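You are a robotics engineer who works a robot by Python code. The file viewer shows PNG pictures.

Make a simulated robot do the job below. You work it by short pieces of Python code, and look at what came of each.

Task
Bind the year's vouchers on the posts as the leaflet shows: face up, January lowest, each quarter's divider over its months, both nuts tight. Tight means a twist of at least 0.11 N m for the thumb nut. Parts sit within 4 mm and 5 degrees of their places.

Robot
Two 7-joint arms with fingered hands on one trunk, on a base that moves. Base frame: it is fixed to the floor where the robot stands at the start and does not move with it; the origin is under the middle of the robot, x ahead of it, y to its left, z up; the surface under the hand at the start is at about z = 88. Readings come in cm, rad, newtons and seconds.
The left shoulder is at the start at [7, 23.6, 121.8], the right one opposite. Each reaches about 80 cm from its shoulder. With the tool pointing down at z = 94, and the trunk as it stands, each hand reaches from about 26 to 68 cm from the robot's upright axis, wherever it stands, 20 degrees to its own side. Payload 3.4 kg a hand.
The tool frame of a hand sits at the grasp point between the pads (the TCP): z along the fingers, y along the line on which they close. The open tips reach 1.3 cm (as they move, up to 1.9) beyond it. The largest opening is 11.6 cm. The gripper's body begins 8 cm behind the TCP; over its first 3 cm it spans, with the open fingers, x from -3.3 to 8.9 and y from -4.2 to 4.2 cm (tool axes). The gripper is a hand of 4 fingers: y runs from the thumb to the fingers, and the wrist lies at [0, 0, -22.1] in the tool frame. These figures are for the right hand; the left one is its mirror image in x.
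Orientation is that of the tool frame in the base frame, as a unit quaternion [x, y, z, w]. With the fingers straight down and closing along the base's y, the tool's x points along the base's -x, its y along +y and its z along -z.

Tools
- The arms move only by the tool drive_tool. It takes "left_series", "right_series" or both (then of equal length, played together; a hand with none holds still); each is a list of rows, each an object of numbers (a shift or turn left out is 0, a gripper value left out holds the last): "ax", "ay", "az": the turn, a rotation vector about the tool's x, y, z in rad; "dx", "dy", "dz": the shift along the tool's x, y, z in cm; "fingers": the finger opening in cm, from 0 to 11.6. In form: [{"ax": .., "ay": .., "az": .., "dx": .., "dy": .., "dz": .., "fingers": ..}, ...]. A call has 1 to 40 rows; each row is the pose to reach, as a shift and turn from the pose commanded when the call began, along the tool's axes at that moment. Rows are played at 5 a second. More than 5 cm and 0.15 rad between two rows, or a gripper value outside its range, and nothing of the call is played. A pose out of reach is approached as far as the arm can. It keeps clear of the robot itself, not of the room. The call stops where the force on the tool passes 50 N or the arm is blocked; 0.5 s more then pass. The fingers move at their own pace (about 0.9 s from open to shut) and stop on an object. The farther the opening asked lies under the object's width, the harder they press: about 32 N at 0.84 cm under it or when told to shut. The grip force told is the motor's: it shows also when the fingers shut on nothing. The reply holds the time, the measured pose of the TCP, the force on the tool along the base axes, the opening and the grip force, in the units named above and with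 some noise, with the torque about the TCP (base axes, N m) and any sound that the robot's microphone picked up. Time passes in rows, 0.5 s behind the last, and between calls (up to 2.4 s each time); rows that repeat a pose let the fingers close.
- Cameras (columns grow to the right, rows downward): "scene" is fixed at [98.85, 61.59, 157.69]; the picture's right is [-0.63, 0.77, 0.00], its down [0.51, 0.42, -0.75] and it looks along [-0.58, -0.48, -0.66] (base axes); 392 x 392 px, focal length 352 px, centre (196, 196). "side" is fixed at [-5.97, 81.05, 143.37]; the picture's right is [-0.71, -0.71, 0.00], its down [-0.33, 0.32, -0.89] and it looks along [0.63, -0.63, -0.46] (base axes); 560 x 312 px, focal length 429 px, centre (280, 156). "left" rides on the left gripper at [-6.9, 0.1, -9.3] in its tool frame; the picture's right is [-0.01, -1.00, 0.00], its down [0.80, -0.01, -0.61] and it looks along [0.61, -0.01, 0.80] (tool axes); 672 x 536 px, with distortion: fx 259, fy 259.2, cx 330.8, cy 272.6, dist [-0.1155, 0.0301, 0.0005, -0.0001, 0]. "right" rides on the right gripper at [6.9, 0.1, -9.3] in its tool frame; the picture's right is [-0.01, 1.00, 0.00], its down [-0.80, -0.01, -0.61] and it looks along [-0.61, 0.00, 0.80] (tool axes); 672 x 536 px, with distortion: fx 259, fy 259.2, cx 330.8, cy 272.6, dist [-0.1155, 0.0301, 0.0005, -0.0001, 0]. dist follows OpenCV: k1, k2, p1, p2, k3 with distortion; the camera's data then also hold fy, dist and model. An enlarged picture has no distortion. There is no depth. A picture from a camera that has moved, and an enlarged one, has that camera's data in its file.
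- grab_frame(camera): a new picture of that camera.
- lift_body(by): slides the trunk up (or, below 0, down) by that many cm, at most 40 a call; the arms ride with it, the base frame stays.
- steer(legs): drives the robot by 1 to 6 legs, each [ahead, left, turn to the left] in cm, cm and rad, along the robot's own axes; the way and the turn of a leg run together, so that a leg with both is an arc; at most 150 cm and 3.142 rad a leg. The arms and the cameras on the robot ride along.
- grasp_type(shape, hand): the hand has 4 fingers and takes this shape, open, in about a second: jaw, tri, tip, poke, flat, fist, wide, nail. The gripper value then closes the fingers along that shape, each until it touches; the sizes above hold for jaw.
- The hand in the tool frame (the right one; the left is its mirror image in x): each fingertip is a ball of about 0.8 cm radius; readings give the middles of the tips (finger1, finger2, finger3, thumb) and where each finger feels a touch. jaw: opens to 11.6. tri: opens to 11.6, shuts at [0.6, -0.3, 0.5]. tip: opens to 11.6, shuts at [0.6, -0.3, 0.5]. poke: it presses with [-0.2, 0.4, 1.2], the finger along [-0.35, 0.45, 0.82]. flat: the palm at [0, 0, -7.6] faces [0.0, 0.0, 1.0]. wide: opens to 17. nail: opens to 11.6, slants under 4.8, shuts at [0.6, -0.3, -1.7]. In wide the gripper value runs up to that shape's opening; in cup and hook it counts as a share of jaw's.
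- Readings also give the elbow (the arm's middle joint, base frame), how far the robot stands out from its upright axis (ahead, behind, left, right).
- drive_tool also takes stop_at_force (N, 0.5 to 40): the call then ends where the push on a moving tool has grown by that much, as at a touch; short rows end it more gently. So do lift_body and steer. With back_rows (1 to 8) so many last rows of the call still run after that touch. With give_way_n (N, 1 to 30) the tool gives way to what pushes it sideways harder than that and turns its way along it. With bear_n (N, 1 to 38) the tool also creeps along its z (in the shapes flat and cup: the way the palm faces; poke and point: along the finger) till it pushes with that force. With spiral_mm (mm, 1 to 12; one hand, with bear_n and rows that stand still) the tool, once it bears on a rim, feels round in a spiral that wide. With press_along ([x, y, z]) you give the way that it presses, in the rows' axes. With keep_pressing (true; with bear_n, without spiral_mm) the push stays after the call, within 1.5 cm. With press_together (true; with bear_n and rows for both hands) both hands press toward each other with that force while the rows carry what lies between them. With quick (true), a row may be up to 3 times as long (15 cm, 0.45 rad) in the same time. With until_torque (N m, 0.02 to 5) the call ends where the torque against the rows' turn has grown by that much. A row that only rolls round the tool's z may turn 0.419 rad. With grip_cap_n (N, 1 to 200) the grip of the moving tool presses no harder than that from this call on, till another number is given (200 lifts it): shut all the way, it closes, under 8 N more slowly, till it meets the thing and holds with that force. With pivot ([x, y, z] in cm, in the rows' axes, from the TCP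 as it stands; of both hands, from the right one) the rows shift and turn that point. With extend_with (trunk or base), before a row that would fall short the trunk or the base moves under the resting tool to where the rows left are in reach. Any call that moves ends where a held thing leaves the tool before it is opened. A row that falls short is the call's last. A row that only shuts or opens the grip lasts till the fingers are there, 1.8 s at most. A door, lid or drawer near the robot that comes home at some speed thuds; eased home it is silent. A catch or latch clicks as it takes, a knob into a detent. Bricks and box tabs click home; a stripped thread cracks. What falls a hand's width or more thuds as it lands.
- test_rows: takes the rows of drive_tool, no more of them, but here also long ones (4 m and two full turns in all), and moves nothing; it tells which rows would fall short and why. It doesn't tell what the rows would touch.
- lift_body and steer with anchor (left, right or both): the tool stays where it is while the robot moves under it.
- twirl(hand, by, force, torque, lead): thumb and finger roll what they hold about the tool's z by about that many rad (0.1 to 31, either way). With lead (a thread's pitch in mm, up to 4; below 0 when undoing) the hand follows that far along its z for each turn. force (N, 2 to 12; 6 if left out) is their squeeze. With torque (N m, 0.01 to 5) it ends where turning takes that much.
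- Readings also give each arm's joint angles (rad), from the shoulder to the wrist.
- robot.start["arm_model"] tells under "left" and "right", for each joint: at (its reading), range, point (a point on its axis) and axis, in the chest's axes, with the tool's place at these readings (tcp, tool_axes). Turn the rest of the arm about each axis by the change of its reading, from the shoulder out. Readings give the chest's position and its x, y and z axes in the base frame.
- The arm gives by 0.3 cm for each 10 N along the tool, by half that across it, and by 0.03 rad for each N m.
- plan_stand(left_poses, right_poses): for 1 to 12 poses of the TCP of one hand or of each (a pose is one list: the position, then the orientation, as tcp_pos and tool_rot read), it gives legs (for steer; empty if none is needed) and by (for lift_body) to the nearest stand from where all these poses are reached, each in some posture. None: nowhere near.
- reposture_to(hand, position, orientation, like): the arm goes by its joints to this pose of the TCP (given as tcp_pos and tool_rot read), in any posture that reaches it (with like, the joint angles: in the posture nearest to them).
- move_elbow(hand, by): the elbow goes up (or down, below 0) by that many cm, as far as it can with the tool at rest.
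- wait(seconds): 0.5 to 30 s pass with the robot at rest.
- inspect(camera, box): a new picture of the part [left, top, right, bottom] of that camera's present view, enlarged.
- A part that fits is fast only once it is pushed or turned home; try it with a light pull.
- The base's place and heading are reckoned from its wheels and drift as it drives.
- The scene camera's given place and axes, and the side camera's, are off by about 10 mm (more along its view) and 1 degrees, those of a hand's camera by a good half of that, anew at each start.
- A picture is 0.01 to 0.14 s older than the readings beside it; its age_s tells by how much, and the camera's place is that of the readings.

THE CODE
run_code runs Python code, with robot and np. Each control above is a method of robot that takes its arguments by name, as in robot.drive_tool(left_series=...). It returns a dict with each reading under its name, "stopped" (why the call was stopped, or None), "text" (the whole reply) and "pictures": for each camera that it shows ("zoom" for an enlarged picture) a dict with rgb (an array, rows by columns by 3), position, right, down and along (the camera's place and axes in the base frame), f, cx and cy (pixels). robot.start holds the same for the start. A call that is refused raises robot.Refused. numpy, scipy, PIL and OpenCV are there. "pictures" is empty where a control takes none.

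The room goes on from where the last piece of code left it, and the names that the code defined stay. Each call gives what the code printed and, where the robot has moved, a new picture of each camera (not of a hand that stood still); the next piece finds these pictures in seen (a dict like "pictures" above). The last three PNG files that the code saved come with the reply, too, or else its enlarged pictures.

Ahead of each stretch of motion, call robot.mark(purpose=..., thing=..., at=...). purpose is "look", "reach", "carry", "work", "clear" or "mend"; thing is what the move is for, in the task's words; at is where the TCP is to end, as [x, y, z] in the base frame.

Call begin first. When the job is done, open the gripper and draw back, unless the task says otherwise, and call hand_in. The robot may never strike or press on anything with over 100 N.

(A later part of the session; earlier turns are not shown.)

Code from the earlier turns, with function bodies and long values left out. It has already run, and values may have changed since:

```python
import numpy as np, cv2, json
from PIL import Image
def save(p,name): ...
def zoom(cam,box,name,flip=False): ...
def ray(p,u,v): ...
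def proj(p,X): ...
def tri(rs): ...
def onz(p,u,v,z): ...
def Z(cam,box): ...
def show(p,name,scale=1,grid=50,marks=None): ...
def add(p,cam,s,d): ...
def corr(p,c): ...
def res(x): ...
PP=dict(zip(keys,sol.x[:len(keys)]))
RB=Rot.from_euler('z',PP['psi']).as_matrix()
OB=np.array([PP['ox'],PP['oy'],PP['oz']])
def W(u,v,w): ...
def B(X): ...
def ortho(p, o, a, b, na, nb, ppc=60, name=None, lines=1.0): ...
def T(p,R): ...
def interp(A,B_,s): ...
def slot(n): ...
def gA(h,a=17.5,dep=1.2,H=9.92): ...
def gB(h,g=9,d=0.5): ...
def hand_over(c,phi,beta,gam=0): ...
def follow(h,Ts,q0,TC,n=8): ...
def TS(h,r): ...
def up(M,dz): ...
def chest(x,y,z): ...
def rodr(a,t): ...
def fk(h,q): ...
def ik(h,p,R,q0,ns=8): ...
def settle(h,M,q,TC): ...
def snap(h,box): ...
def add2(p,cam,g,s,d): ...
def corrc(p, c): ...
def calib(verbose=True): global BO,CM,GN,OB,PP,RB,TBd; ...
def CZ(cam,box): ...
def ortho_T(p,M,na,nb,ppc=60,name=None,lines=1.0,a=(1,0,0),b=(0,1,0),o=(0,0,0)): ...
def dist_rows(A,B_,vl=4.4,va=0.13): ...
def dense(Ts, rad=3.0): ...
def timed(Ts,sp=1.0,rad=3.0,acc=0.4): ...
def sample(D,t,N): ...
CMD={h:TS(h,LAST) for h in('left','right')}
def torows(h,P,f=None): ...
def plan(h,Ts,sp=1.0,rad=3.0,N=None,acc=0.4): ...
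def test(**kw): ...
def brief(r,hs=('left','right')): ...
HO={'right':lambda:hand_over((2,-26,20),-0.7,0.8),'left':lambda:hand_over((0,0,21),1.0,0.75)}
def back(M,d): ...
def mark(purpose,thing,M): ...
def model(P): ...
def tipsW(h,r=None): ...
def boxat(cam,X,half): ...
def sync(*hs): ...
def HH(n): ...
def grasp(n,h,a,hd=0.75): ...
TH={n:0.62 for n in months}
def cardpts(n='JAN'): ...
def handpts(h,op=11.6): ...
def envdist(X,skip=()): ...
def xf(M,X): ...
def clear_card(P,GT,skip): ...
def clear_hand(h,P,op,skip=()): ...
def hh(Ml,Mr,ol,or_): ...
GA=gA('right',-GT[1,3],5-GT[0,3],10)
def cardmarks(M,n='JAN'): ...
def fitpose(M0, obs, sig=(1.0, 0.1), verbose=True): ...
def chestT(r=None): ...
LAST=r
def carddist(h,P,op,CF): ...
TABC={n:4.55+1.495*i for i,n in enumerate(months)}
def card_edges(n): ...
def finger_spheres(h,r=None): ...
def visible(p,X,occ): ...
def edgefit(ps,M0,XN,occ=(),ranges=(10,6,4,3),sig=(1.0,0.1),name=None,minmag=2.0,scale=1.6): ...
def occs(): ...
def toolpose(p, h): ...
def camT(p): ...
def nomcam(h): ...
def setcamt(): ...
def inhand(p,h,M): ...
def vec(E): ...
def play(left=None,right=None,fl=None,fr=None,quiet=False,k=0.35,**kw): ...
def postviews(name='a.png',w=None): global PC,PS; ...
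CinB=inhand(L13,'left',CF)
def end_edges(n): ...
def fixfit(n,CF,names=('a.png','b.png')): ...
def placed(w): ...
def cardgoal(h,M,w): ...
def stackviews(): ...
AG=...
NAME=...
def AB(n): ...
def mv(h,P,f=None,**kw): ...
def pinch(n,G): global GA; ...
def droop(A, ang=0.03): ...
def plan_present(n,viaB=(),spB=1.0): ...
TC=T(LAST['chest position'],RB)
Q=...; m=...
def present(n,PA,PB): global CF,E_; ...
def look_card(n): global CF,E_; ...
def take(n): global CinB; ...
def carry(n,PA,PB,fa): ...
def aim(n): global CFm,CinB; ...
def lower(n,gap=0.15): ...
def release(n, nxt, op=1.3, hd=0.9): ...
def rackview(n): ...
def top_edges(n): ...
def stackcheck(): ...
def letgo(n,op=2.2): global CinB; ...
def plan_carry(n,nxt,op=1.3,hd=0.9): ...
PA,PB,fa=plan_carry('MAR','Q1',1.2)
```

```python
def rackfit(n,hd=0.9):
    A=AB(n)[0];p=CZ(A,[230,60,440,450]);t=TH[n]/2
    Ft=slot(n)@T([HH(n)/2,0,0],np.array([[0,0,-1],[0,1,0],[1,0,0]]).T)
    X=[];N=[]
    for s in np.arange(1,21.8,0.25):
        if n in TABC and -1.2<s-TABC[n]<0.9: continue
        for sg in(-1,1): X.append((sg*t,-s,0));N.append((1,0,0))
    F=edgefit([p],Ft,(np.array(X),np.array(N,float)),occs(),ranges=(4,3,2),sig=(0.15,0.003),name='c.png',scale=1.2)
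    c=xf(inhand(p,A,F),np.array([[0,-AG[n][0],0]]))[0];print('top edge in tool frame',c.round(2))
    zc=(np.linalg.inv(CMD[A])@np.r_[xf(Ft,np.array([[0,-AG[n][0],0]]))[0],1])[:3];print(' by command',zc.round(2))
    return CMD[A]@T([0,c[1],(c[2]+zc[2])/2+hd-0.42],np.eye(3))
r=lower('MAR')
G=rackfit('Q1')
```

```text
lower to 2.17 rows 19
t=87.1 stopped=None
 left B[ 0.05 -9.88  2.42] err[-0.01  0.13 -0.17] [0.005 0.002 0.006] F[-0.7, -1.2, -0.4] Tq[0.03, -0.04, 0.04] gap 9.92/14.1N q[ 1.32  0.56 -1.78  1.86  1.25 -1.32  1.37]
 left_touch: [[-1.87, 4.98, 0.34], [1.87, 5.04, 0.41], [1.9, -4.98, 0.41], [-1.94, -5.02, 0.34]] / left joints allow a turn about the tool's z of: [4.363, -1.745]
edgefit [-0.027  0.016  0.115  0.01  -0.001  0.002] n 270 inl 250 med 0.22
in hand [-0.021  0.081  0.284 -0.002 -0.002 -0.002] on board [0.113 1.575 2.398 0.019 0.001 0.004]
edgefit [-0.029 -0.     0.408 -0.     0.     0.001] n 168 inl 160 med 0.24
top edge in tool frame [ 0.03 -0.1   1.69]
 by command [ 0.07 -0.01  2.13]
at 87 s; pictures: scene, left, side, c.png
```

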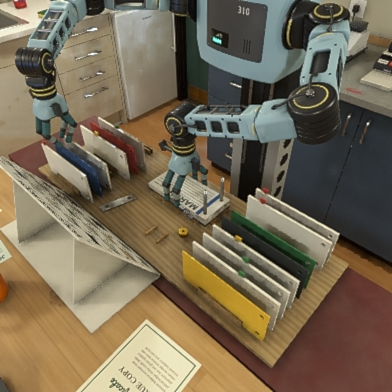

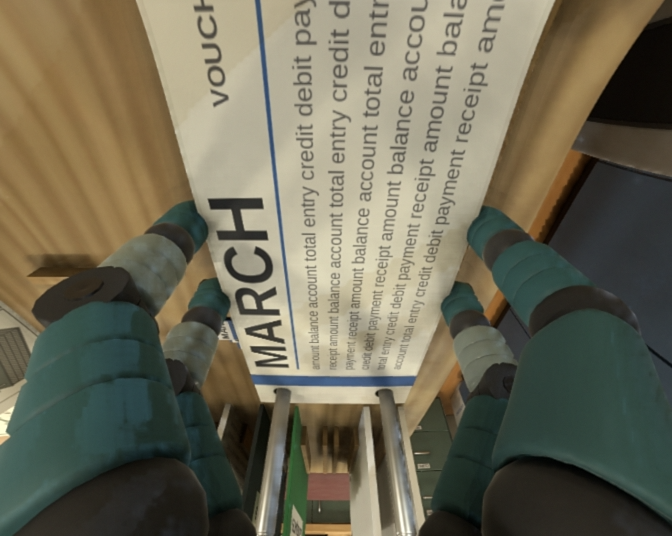

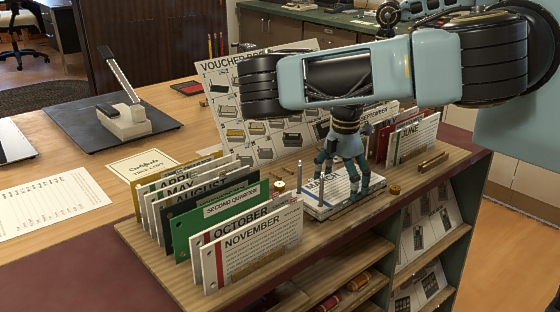

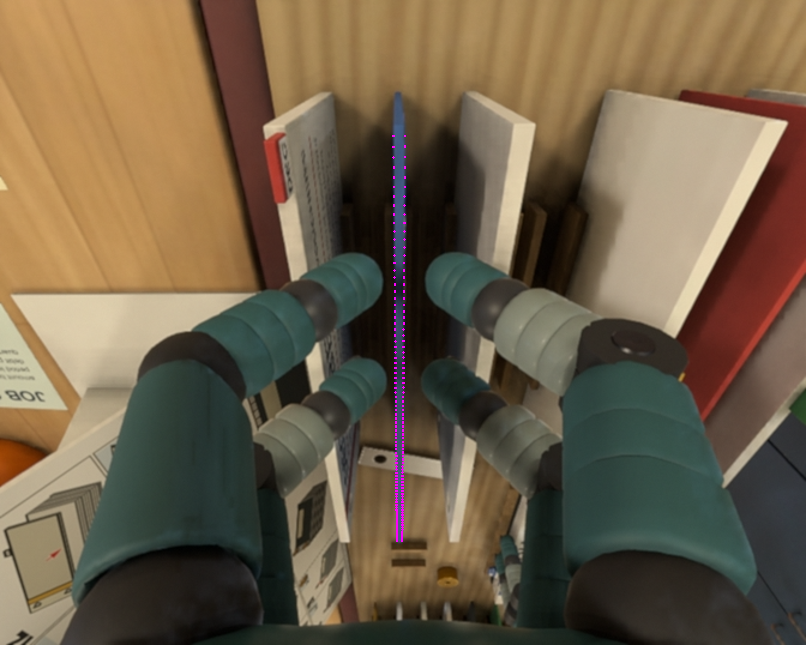

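```python
_rackfit=rackfit
def rackfit(n,hd=0.9):
    A=AB(n)[0];G=_rackfit(n,hd);E=np.linalg.inv(CMD[A])@G
    z=(np.linalg.inv(CMD[A])@grasp(n,A,AG[n][0],hd))[2,3]
    return CMD[A]@T([0,E[1,3],z],np.eye(3))
def risevia(h):
    a=CMD[h].copy();a[2,3]=max(OB[2]+14,a[2,3]+4);return [a] if CMD[h][2,3]<OB[2]+13 else []
release('MAR','Q1')
mark('reach',NAME['Q1'],grasp('Q1','right',AG['Q1'][0]))
pinch('Q1',rackfit('Q1'))
PA,PB=plan_present('Q1',risevia('left'))
```

```text
edgefit [-0.024  0.     0.317 -0.001  0.     0.001] n 168 inl 159 med 0.25
top edge in tool frame [ 0.06 -0.1   1.78]
 by command [ 0.07 -0.01  2.13]
t=91.2 stopped=None
 right B[ 16.79 -44.04   9.54] err[0.07 0.02 0.03] [0.002 0.    0.001] F[-1.0, -0.1, 0.6] Tq[0.01, 0.03, 0.01] gap 0.07/25.9N q[ 1.67  0.66 -2.02  1.27 -1.37  1.23  0.55]
 right_touch: [[1.83, 0.27, 0.43], [-1.95, 0.21, 0.43], [-1.94, -0.07, 0.38], [1.9, -0.07, 0.3]] / right joints allow a turn about the tool's z of: [2.443, -3.491]
grip in card [  4.537 -16.531  -0.161]
16 card/env 2.2 B/env 5.9 B/card 1.3 hands 1.9
every row is in reach
at 91 s; pictures: scene, right, left, side, c.png
```

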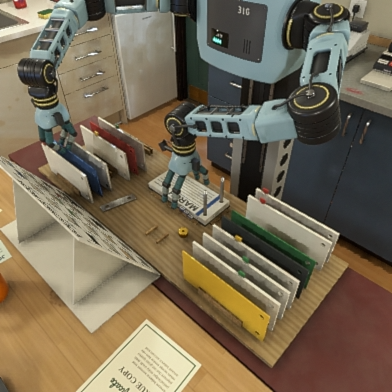

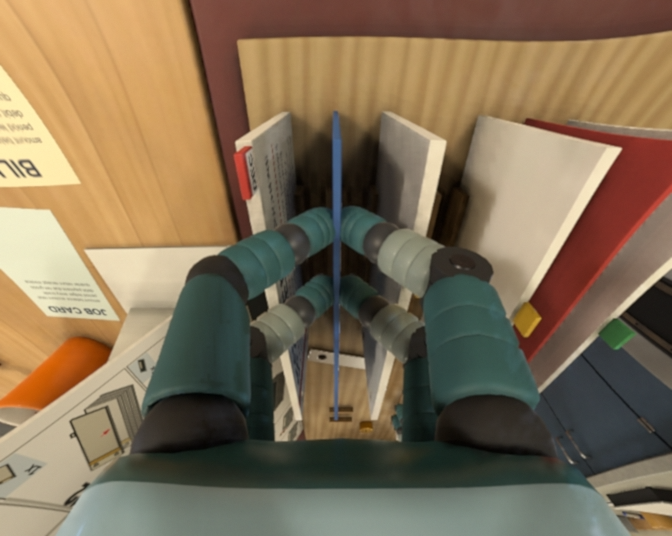

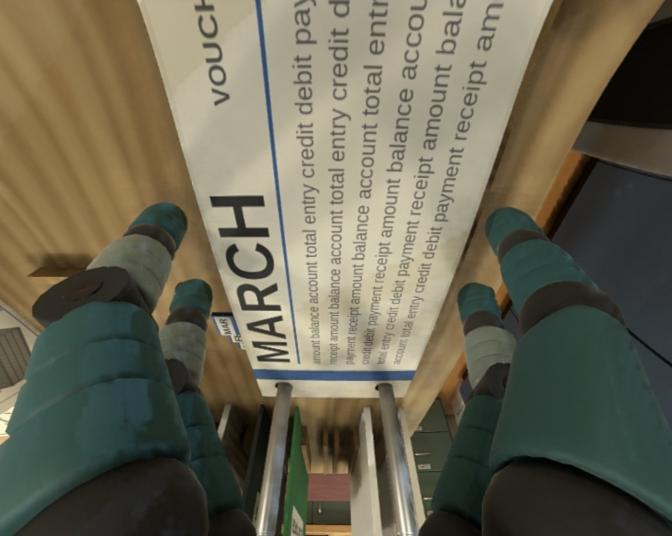

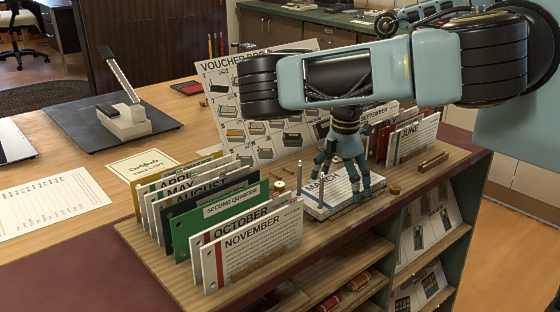

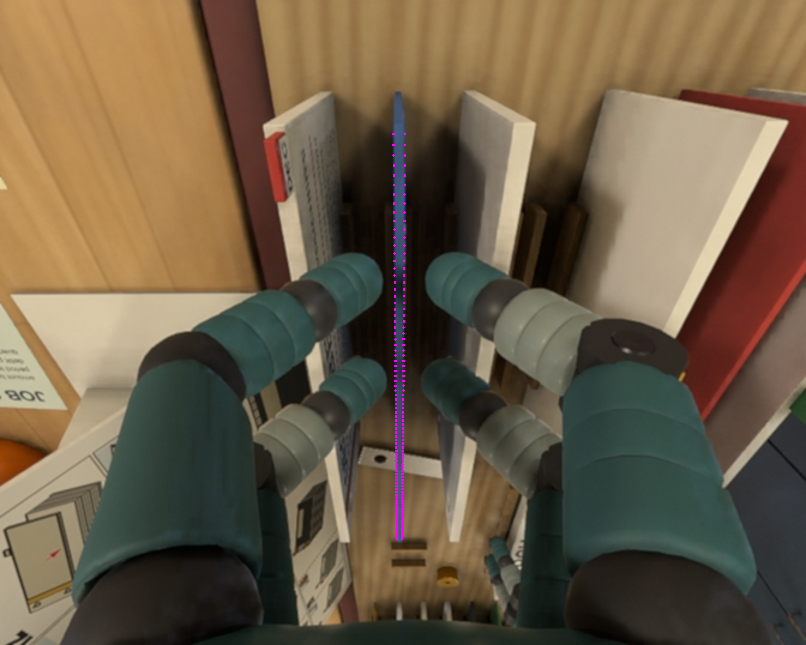

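```python
present('Q1',PA,PB)
Image.open('a.png').save('c.png');stackcheck()
```

```text
t=94.8 stopped=None
 left B[  3.3  -23.96  21.76] err[-0.12 -0.02  0.11] [ 0.005 -0.    -0.005] F[-0.6, -0.2, 0.9] Tq[0.01, 0.01, -0.03] gap 11.57/0.1N q[ 1.55  0.53 -1.66  2.24  0.75 -1.13  1.21]
 right B[  2.39 -32.93  23.09] err[ 0.03 -0.03 -0.07] [-0.002 -0.002 -0.002] F[1.0, -0.5, -0.4] Tq[-0.02, -0.02, 0.0] gap 0.07/25.0N q[ 1.76  0.78 -1.89  1.46 -0.65  1.61  1.3 ]
 right_touch: [[1.93, 0.2, 0.3], -, -, [1.9, -0.08, 0.28]] / left joints allow a turn about the tool's z of: [5.061, -2.967] / right joints allow a turn about the tool's z of: [1.92, -4.538]
edgefit [-0.05   0.58  -0.039  0.033 -0.064  0.009] n 109 inl 38 med 1.1
move in [ 0.615  0.026  2.82  -0.066  0.033 -0.011]
edgefit [0.059 0.075 0.004 0.001 0.002 0.006] n 424 inl 405 med 0.02
MAR centre off [0.13 0.08 2.33] expected top 2.33 rot [0.001 0.002 0.006]
at 95 s; pictures: scene, right, left, side, c.png, a.png, b.png
```

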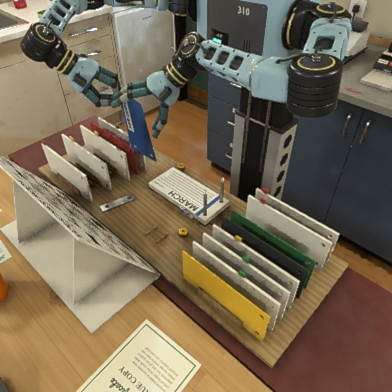

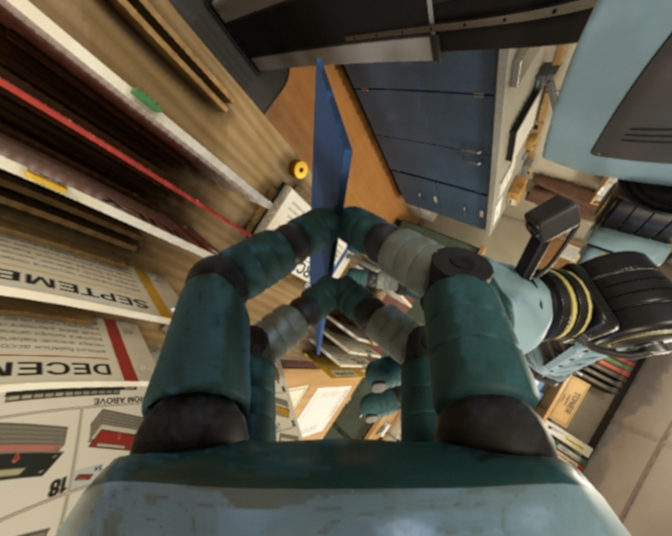

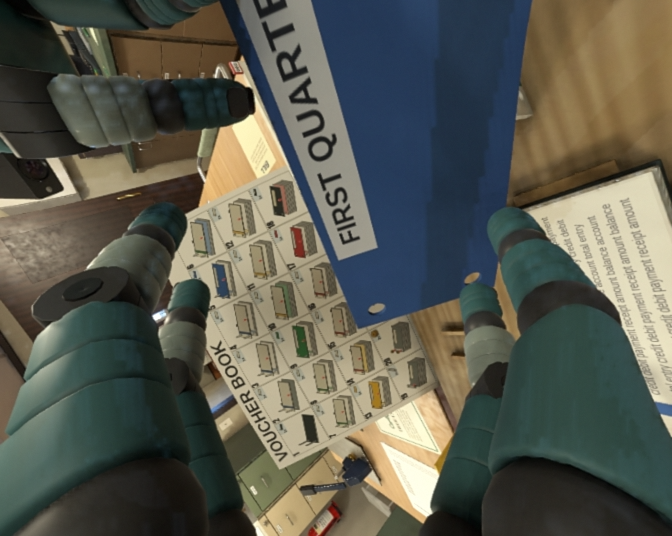

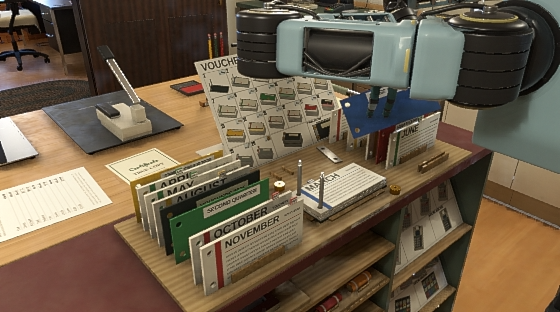

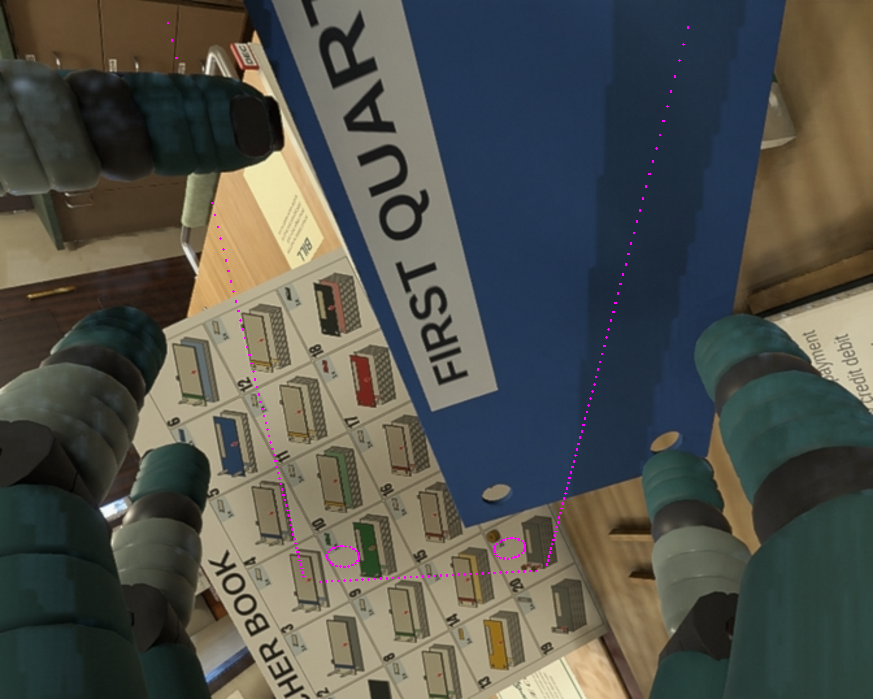

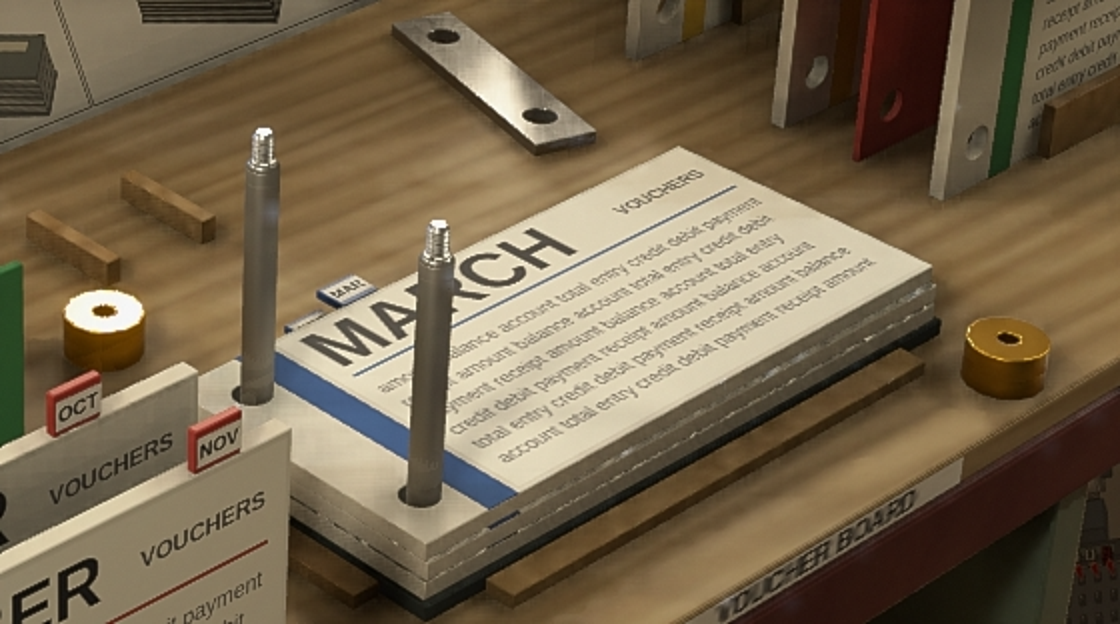

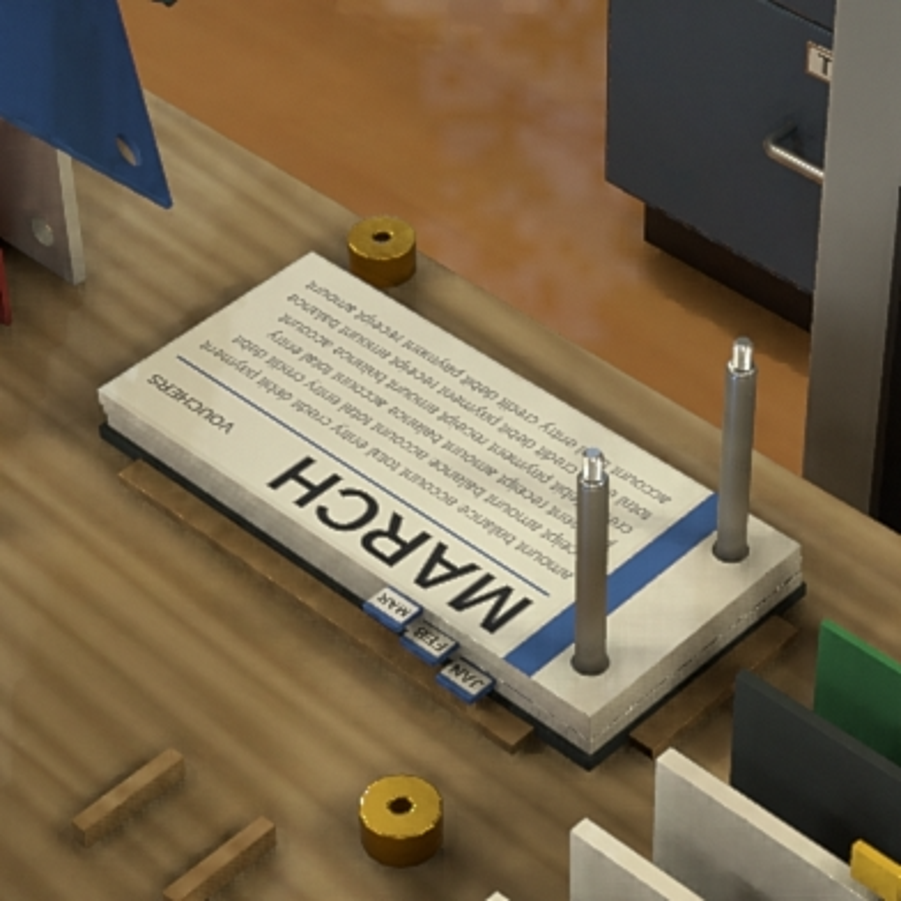

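```python
pL=CZ('left',[110,0,570,400]);show(pL,'a.png',1.6)
c=xf(HO['right'](),np.array([[-2,-11,0.]]))[0]
pS=CZ('side',boxat('side',c,(70,40)));show(pS,'b.png',2)
pC=CZ('scene',boxat('scene',c,45));show(pC,'c.png',2.3)
print(LAST['text'])
```

```text
t: 94.8
left_tcp_pos: [46.91, -1.79, 111.25]
left_tool_rot: [0.849, 0.358, 0.153, 0.357]
left_ft_force: [-0.6, -0.2, 0.9]
left_wrist_torque: [0.01, 0.01, -0.03]
left_finger_gap: 11.57
left_finger_force: 0.1
left_shape: jaw
left_fingertips: [[-1.91, 6.58, 0.41], [1.91, 6.59, 0.48], [1.86, -6.6, 0.56], [-1.91, -6.64, 0.51]]
left_joint angles: [1.552, 0.527, -1.663, 2.243, 0.75, -1.134, 1.213]
left_elbow: [38.8, 39.56, 128.92]
right_tcp_pos: [45.42, -10.68, 112.58]
right_tool_rot: [-0.36, 0.848, 0.357, -0.152]
right_ft_force: [1.0, -0.5, -0.4]
right_wrist_torque: [-0.02, -0.02, 0.0]
right_finger_gap: 0.07
right_finger_force: 25.0
right_shape: jaw
right_fingertips: [[1.85, 0.7, 0.36], [-1.91, 0.4, 0.3], [-1.98, -0.25, 0.34], [1.94, -0.6, 0.24]]
right_touch: [[1.93, 0.2, 0.3], -, -, [1.9, -0.08, 0.28]]
right_joint angles: [1.756, 0.777, -1.887, 1.463, -0.648, 1.606, 1.297]
right_elbow: [29.58, -35.67, 132.76]
left joints allow a turn about the tool's z of: [5.061, -2.967]
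right joints allow a turn about the tool's z of: [1.92, -4.538]
trunk travel left (down, up): [-80.5, 13.5]
robot x, y, heading: [4.64, 6.86, -0.069]
stands out: [60.0, 26.3, 40.7, 48.2]
chest position: [4.81, 6.76, 129.93]
chest axes: [[0.9977, -0.0677, -0.0032], [0.0677, 0.9977, 0.0008], [0.0031, -0.001, 1.0]]
at 95 s; pictures: a.png, b.png, c.png
```

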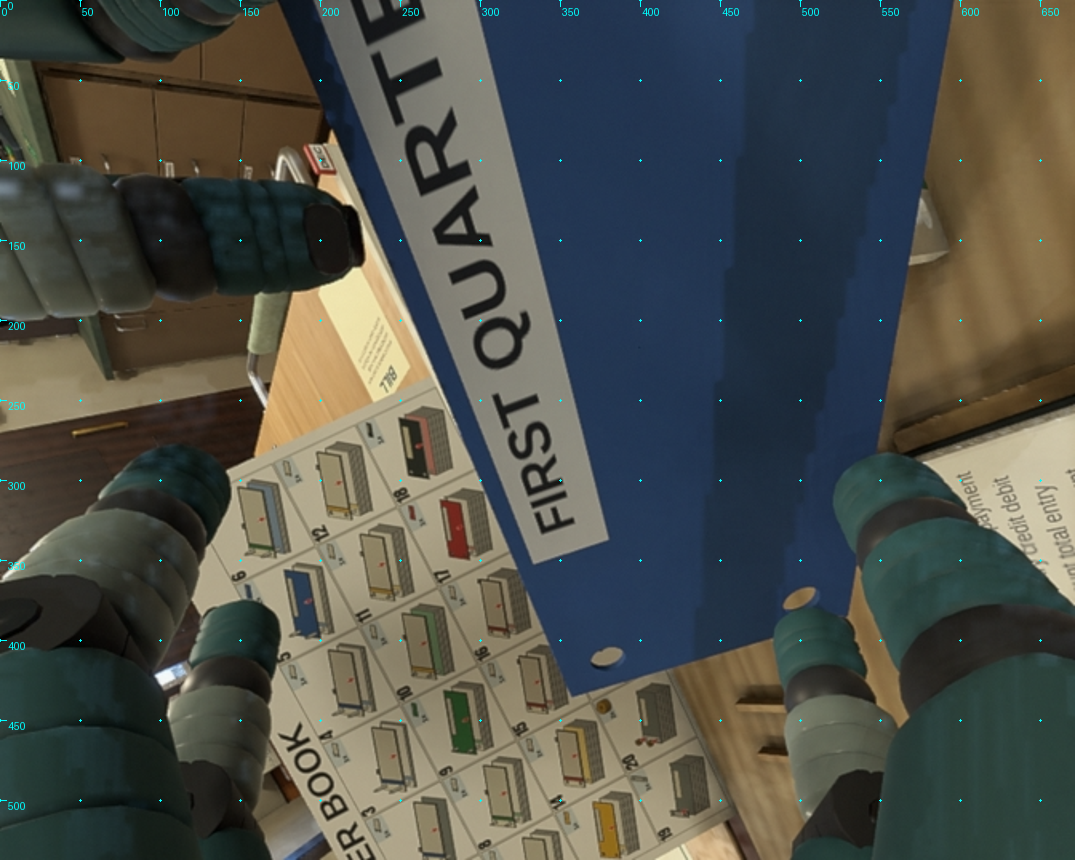

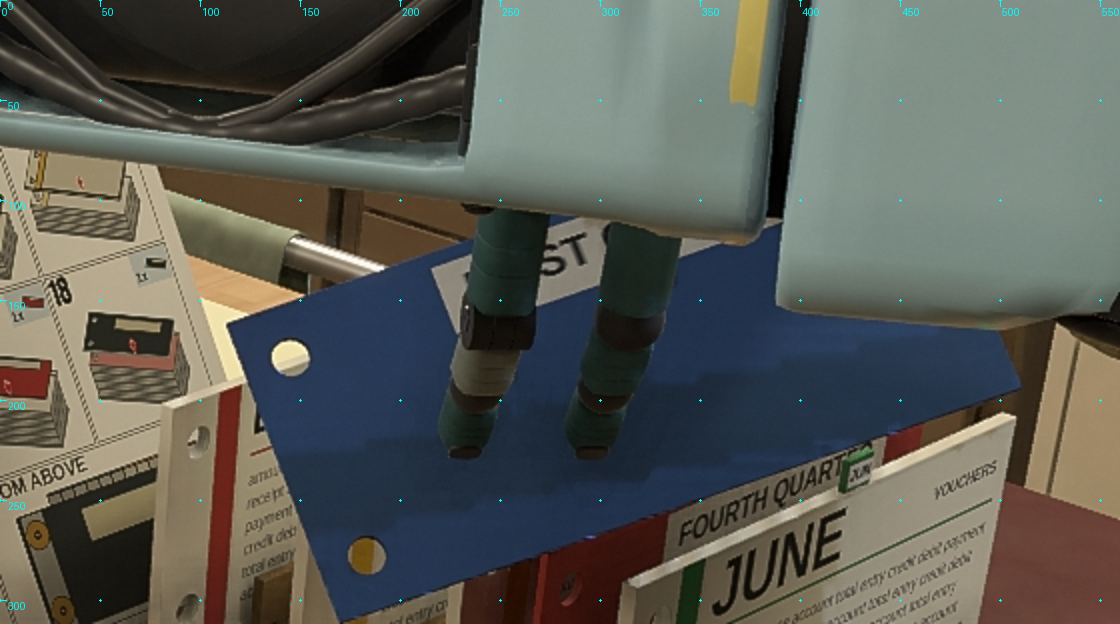

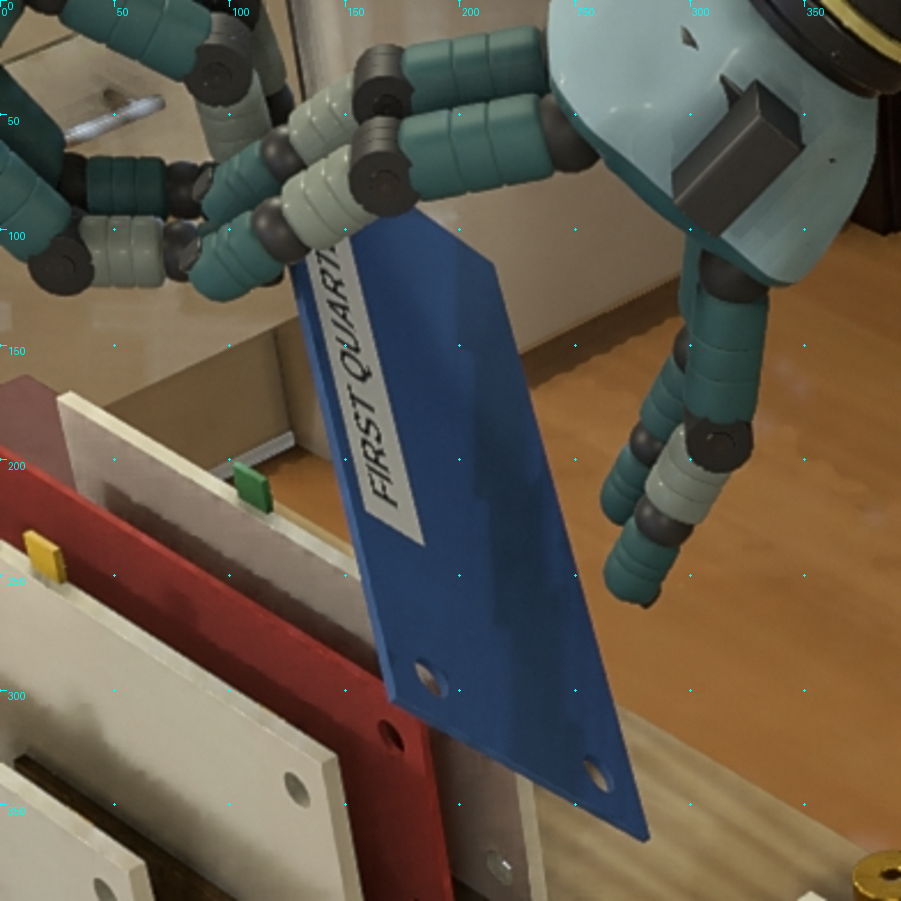

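```python
K=cardmarks(np.eye(4),'Q1');C0=CMD['right']@np.linalg.inv(GA)
oS=[(pS,K[i],u/2,v/2) for i,(u,v) in {0:(227,325),1:(339,622),3:(1021,387),4:(290,358),5:(366,555)}.items()]
oC=[(pC,K[i],u/2.3,v/2.3) for i,(u,v) in {0:(396,700),1:(650,839),3:(495,265),4:(432,679),5:(599,774)}.items()]
oL=[(pL,K[i],u/1.6,v/1.6) for i,(u,v) in {0:(571,695),4:(608,658),5:(801,598)}.items()]
print(pL['age_s'],pS['age_s'],pC['age_s'])
CF=fitpose(C0,oS+oC+oL,sig=(10,1))
for o in(oS,oC,oL): print(np.array([proj(p,xf(CF,np.array([X])))[0]-[u,v] for p,X,u,v in o]).round(1).tolist())
CFl=edgefit([pL],CF,card_edges('Q1'),occs(),name='a.png',scale=1.3)
print('corners in board frame',B(cardmarks(CF,'Q1')))
print('right tips in card frame',xf(np.linalg.inv(CF)@CMD['right'],np.array([[1.9,0,.35],[-1.9,0,.35]])))
E=inhand(pL,'left',CFl)@gB('left',9,0.1);print(vec(E))
print('left tips in card frame',xf(np.linalg.inv(CFl)@toolpose(pL,'left'),np.array([[x,y,.5] for x in(-1.9,1.9) for y in(-6.6,6.6)])))
```

```text
0.028 0.039 0.041
fit [-6.125 -2.513 -2.27  -0.071 -0.14   0.323] rms 0.8546978280025972
[[-0.7, -0.4], [1.1, 1.1], [0.8, 0.0], [0.5, 0.3], [0.9, 0.7]]
[[0.8, -0.1], [1.3, 1.0], [-0.3, -0.0], [0.5, 0.4], [0.8, 0.5]]
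[[-0.9, 0.2], [-1.4, -0.6], [-2.2, 0.9]]
edgefit [-0.061  0.066  0.097 -0.003 -0.002 -0.003] n 161 inl 154 med 0.17
corners in board frame [[  9.965 -18.869  17.882]
 [  3.417 -17.554  10.439]
 [ -0.767 -37.035  24.113]
 [ -7.315 -35.72   16.67 ]
 [  8.12  -19.884  17.041]
 [  3.799 -19.016  12.129]]
right tips in card frame [[  4.847 -18.476  -0.029]
 [  6.068 -14.882   0.149]]
[-1.887 -3.55   3.674 -0.114 -0.068 -0.327]
left tips in card frame [[ -2.555  -8.317   3.618]
 [  9.861 -12.495   2.005]
 [ -1.323  -4.727   3.802]
 [ 11.093  -8.905   2.19 ]]
at 95 s; pictures: a.png
```

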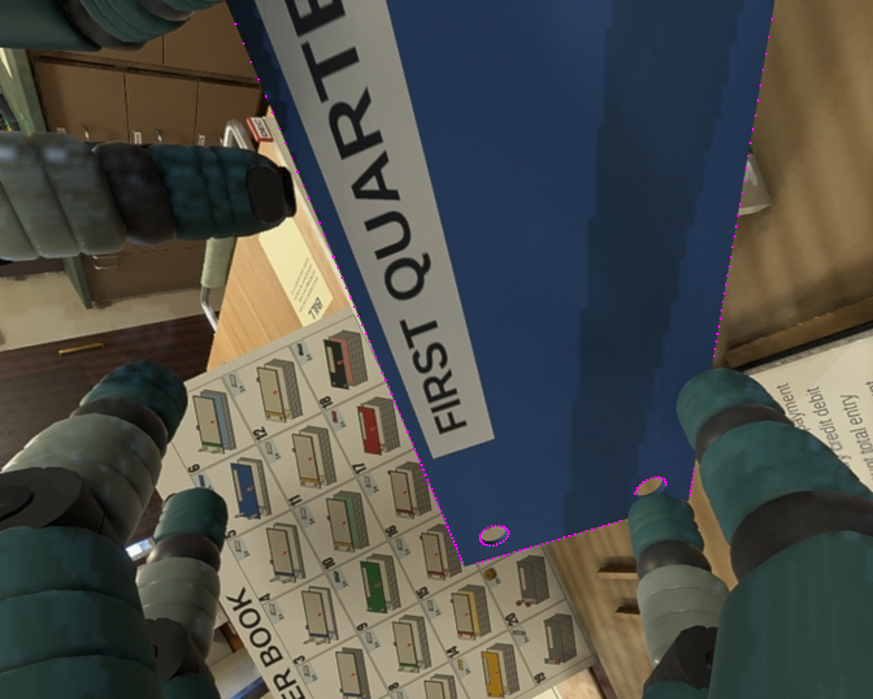

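```python
Eq=inhand(pL,'left',CFl)@gB('left',9,0.0)@T([0,-0.25,0],np.eye(3))
Gq=CMD['left']@Eq
S0=CMD['left'];w1=back(Gq,2.0)
Pq=[interp(S0,w1,0.38),interp(S0,w1,0.76),back(Gq,1.6),Gq,Gq,Gq,Gq]
CFc=CMD['left']@inhand(pL,'left',CFl)
print([dist_rows(a,b,5,0.15).round(2) for a,b in zip([S0]+Pq[:-1],Pq)])
print(carddist('left',Pq,11.6,CFc),clear_hand('left',Pq,11.6),[round(hh(M,CMD['right'],11.6,.3),1) for M in Pq])
print(test(left=Pq))
TC=T(LAST['chest position'],RB)
Q,e,m=follow('left',[S0]+Pq[:4],LAST['left_joint angles'],TC,1);print(Q,m)
```

```text
Traceback (most recent call last):
  File "code53", line 7, in <module>
    print([dist_rows(a,b,5,0.15).round(2) for a,b in zip([S0]+Pq[:-1],Pq)])
           ^^^^^^^^^^^^^^^^^^^^^^^^^^^
AttributeError: 'float' object has no attribute 'round'
at 95 s; pictures: none, as the robot has not moved
```

```python
print([round(float(dist_rows(a,b,5,0.15)),2) for a,b in zip([S0]+Pq[:-1],Pq)])
print(carddist('left',Pq,11.6,CFc),clear_hand('left',Pq,11.6),[round(hh(M,CMD['right'],11.6,.3),1) for M in Pq])
print(test(left=Pq))
TC=T(LAST['chest position'],RB)
Q,e,m=follow('left',[S0]+Pq[:4],LAST['left_joint angles'],TC,1);print(Q,m)
```

```text
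[0.89, 0.89, 0.56, 0.32, 0.0, 0.0, 0.0]
[1.642 0.997 0.719 0.301 0.301 0.301 0.301] [4.966 3.969 3.336 1.898 1.898 1.898 1.898] [np.float64(2.0), np.float64(2.3), np.float64(2.5), np.float64(2.3), np.float64(2.3), np.float64(2.3), np.float64(2.3)]
every row is in reach
left fingertips at the last pose, as now bent (base frame): [[49.1, -6.2, 111.1], [51.3, -3.3, 110.0], [42.8, -1.0, 100.1], [40.7, -4.0, 101.2]]
[[ 1.292  0.561 -1.543  2.267  0.584 -1.172  1.242]
 [ 1.057  0.575 -1.441  2.294  0.424 -1.183  1.274]
 [ 0.87   0.562 -1.351  2.289  0.315 -1.176  1.257]
 [ 0.777  0.51  -1.286  2.227  0.289 -1.168  1.174]] [1.675 0.911 1.022 0.22  2.278 0.824 1.728]
at 95 s; pictures: scene, side
```

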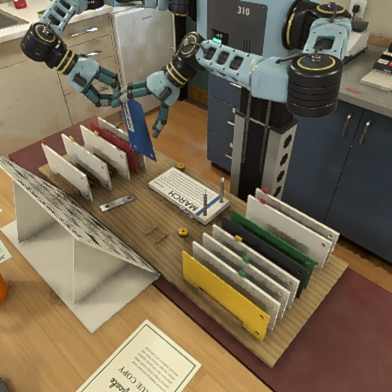

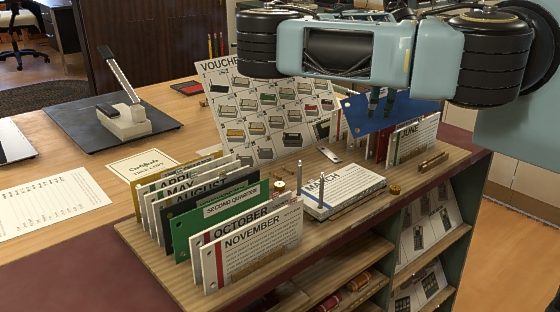

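```python
mark('mend',NAME['Q1'],Gq)
r=play(left=Pq,fl=[11.6]*5+[8.5]*2,grip_cap_n=14)
p=CZ('left',[110,60,570,400])
M=edgefit([p],toolpose(p,'left')@np.linalg.inv(gB('left',9,0.0)),card_edges('Q1'),occs(),ranges=(14,10,6,4,3),name='a.png',scale=1.3)
CinB=inhand(p,'left',M);print('in hand',vec(CinB@gB('left',9,0)))
```

```text
t=97.2 stopped=None
 left B[  2.12 -25.51  16.47] err[-0.06  0.    0.13] [-0.006 -0.005  0.   ] F[-0.6, 0.3, -0.6] Tq[0.02, 0.04, 0.02] gap 9.56/13.7N q[ 1.27  0.55 -1.7   2.24  0.33 -1.06  1.6 ]
 left_touch: [[-1.83, 5.01, 0.25], [1.92, 5.02, 0.14], [1.89, -4.97, 0.09], [-1.87, -4.99, 0.2]] / right_touch: [[1.85, 0.24, 0.34], -, -, [1.92, -0.09, 0.23]] / left joints allow a turn about the tool's z of: [3.665, -2.793]
edgefit [-0.028 -0.148  0.059  0.005  0.007  0.012] n 180 inl 166 med 0.19
in hand [-0.147  0.081 -0.011  0.007  0.005 -0.012]
at 97 s; pictures: scene, left, side, a.png
```

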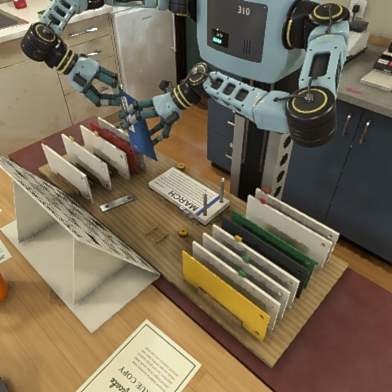

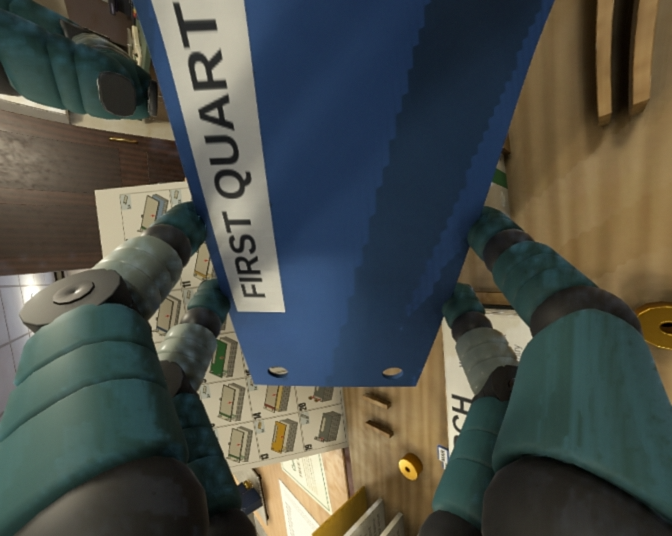

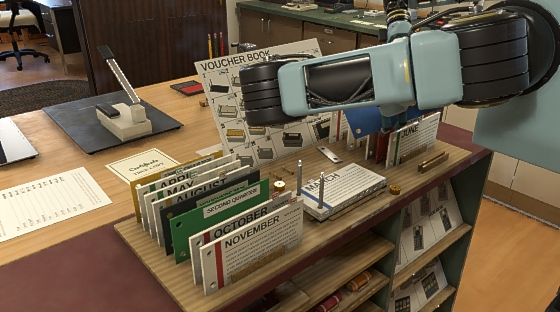

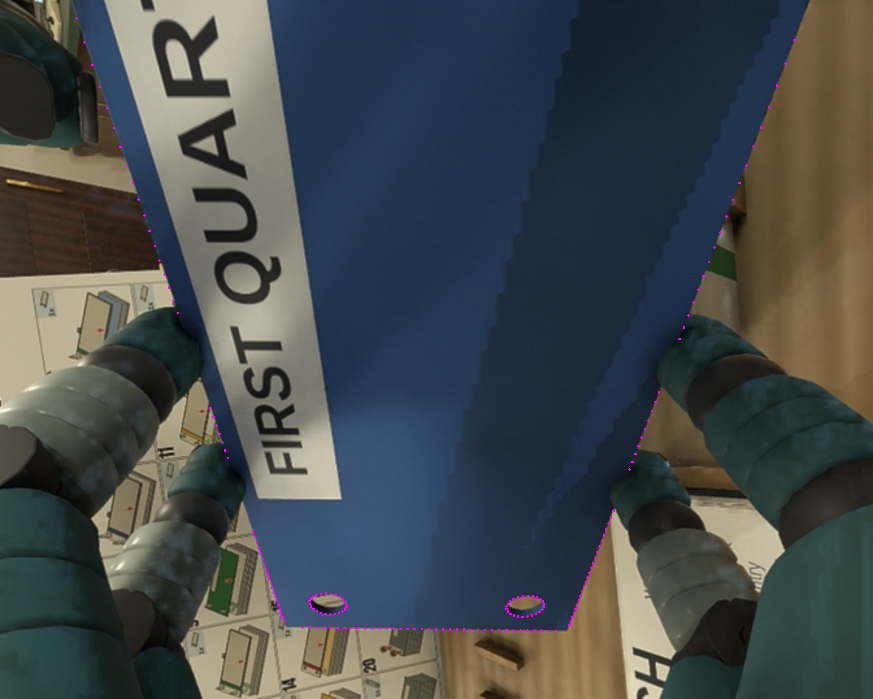

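```python
AG.update(APR=(15.8,9.03),MAY=(15.0,6.5),JUN=(14.7,7.9),Q2=(14.4,7.7),JUL=(14.4,7.7),AUG=(14.4,7.7),SEP=(14.4,7.7),Q3=(14.4,7.7),OCT=(14.4,7.7),NOV=(14.4,7.7),DEC=(14.4,7.7),Q4=(14.4,7.7),COV=(14.4,7.7))
letgo('Q1')
PA,PB,fa=plan_carry('Q1','APR')
```

```text
None 2.39 [[-1.91, 5.02, 0.2], [1.99, 5.0, 0.15], [1.91, -4.96, 0.06], [-1.85, -4.99, 0.26]] [0.5, 0.7, 1.2]
edgefit [ 0.002 -0.004 -0.012 -0.001 -0.001 -0.001] n 181 inl 166 med 0.17
in hand after letting go [-0.152  0.077 -0.012  0.006  0.004 -0.011]
15 card/env 1.7 B/env 1.7 A/env 10.5 A/card [ 0.7  2.2  4.1  4.9  4.8  5.3  6.4  7.2  8.6 10.4 12.6 14.9 16.9 18.3 18.9] hands 2.9
every row is in reach
at 99 s; pictures: scene, right, side, a.png
```

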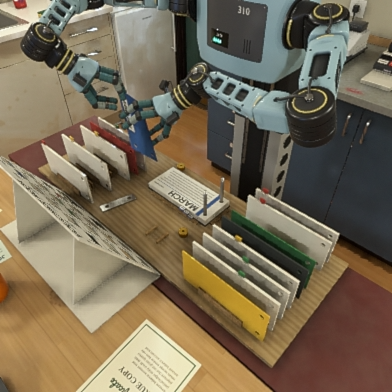

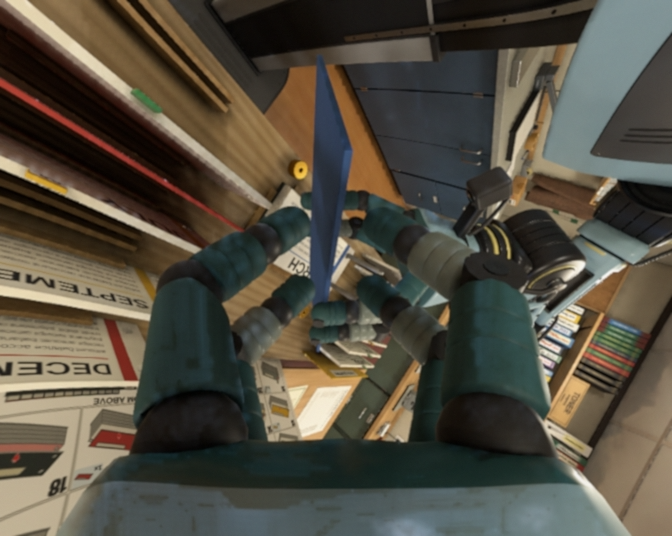

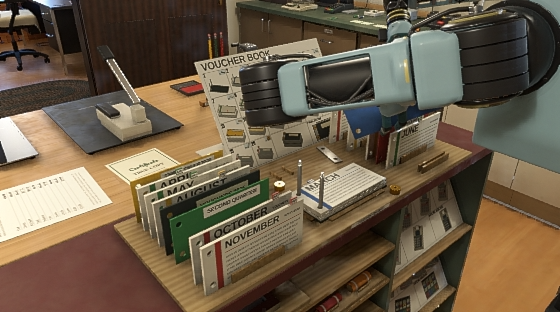

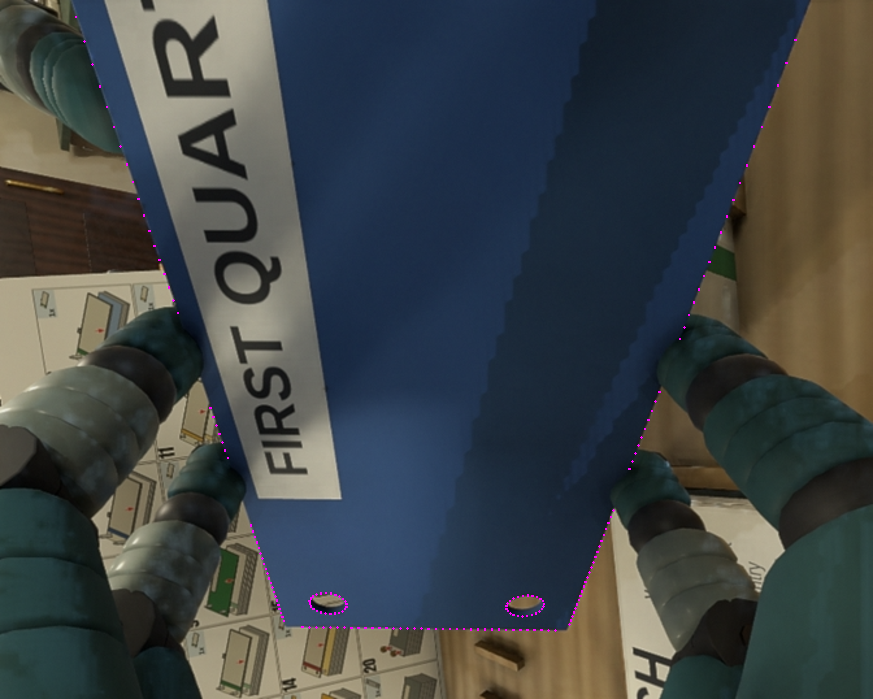

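```python
carry('Q1',PA,PB,fa)
```

```text
t=102.0 stopped=None
 left B[-0.2  -7.42 11.96] err[-0.13 -0.07 -0.  ] [0.001 0.003 0.002] F[-0.1, -0.3, -0.2] Tq[0.02, -0.01, 0.01] gap 9.56/13.8N q[ 1.43  0.72 -1.62  2.04  1.4  -1.48  1.32]
 right B[  5.49 -35.54  27.38] err[-0.17  0.16  0.06] [-0.001 -0.001  0.   ] F[0.7, 0.0, -0.4] Tq[0.01, 0.0, 0.0] gap 2.40/0.1N q[ 1.79  0.72 -1.85  1.25 -0.62  1.78  1.25]
 left_touch: [[-1.9, 5.1, 0.29], [1.91, 5.05, 0.25], [1.91, -4.98, 0.21], [-1.9, -5.02, 0.22]] / left joints allow a turn about the tool's z of: [4.189, -1.745] / right joints allow a turn about the tool's z of: [1.92, -4.363]
edgefit [ 0.033  0.003  0.042  0.007 -0.003 -0.003] n 182 inl 170 med 0.23
in hand [-0.148  0.082  0.009  0.003  0.011 -0.008]
by hand camera [ 0.053  1.456 12.038  0.006 -0.    -0.006] by command [-0.018  1.479 12.019  0.007 -0.002 -0.002]
edgefit [ 0.013 -0.153  0.046  0.015  0.003  0.001] n 248 inl 191 med 0.4
holes in board frame [[-3.275, -0.176, 12.047], [3.325, -0.195, 12.035]] rot [ 0.022  0.002 -0.003]
at 102 s; pictures: scene, right, left, side, b.png
```

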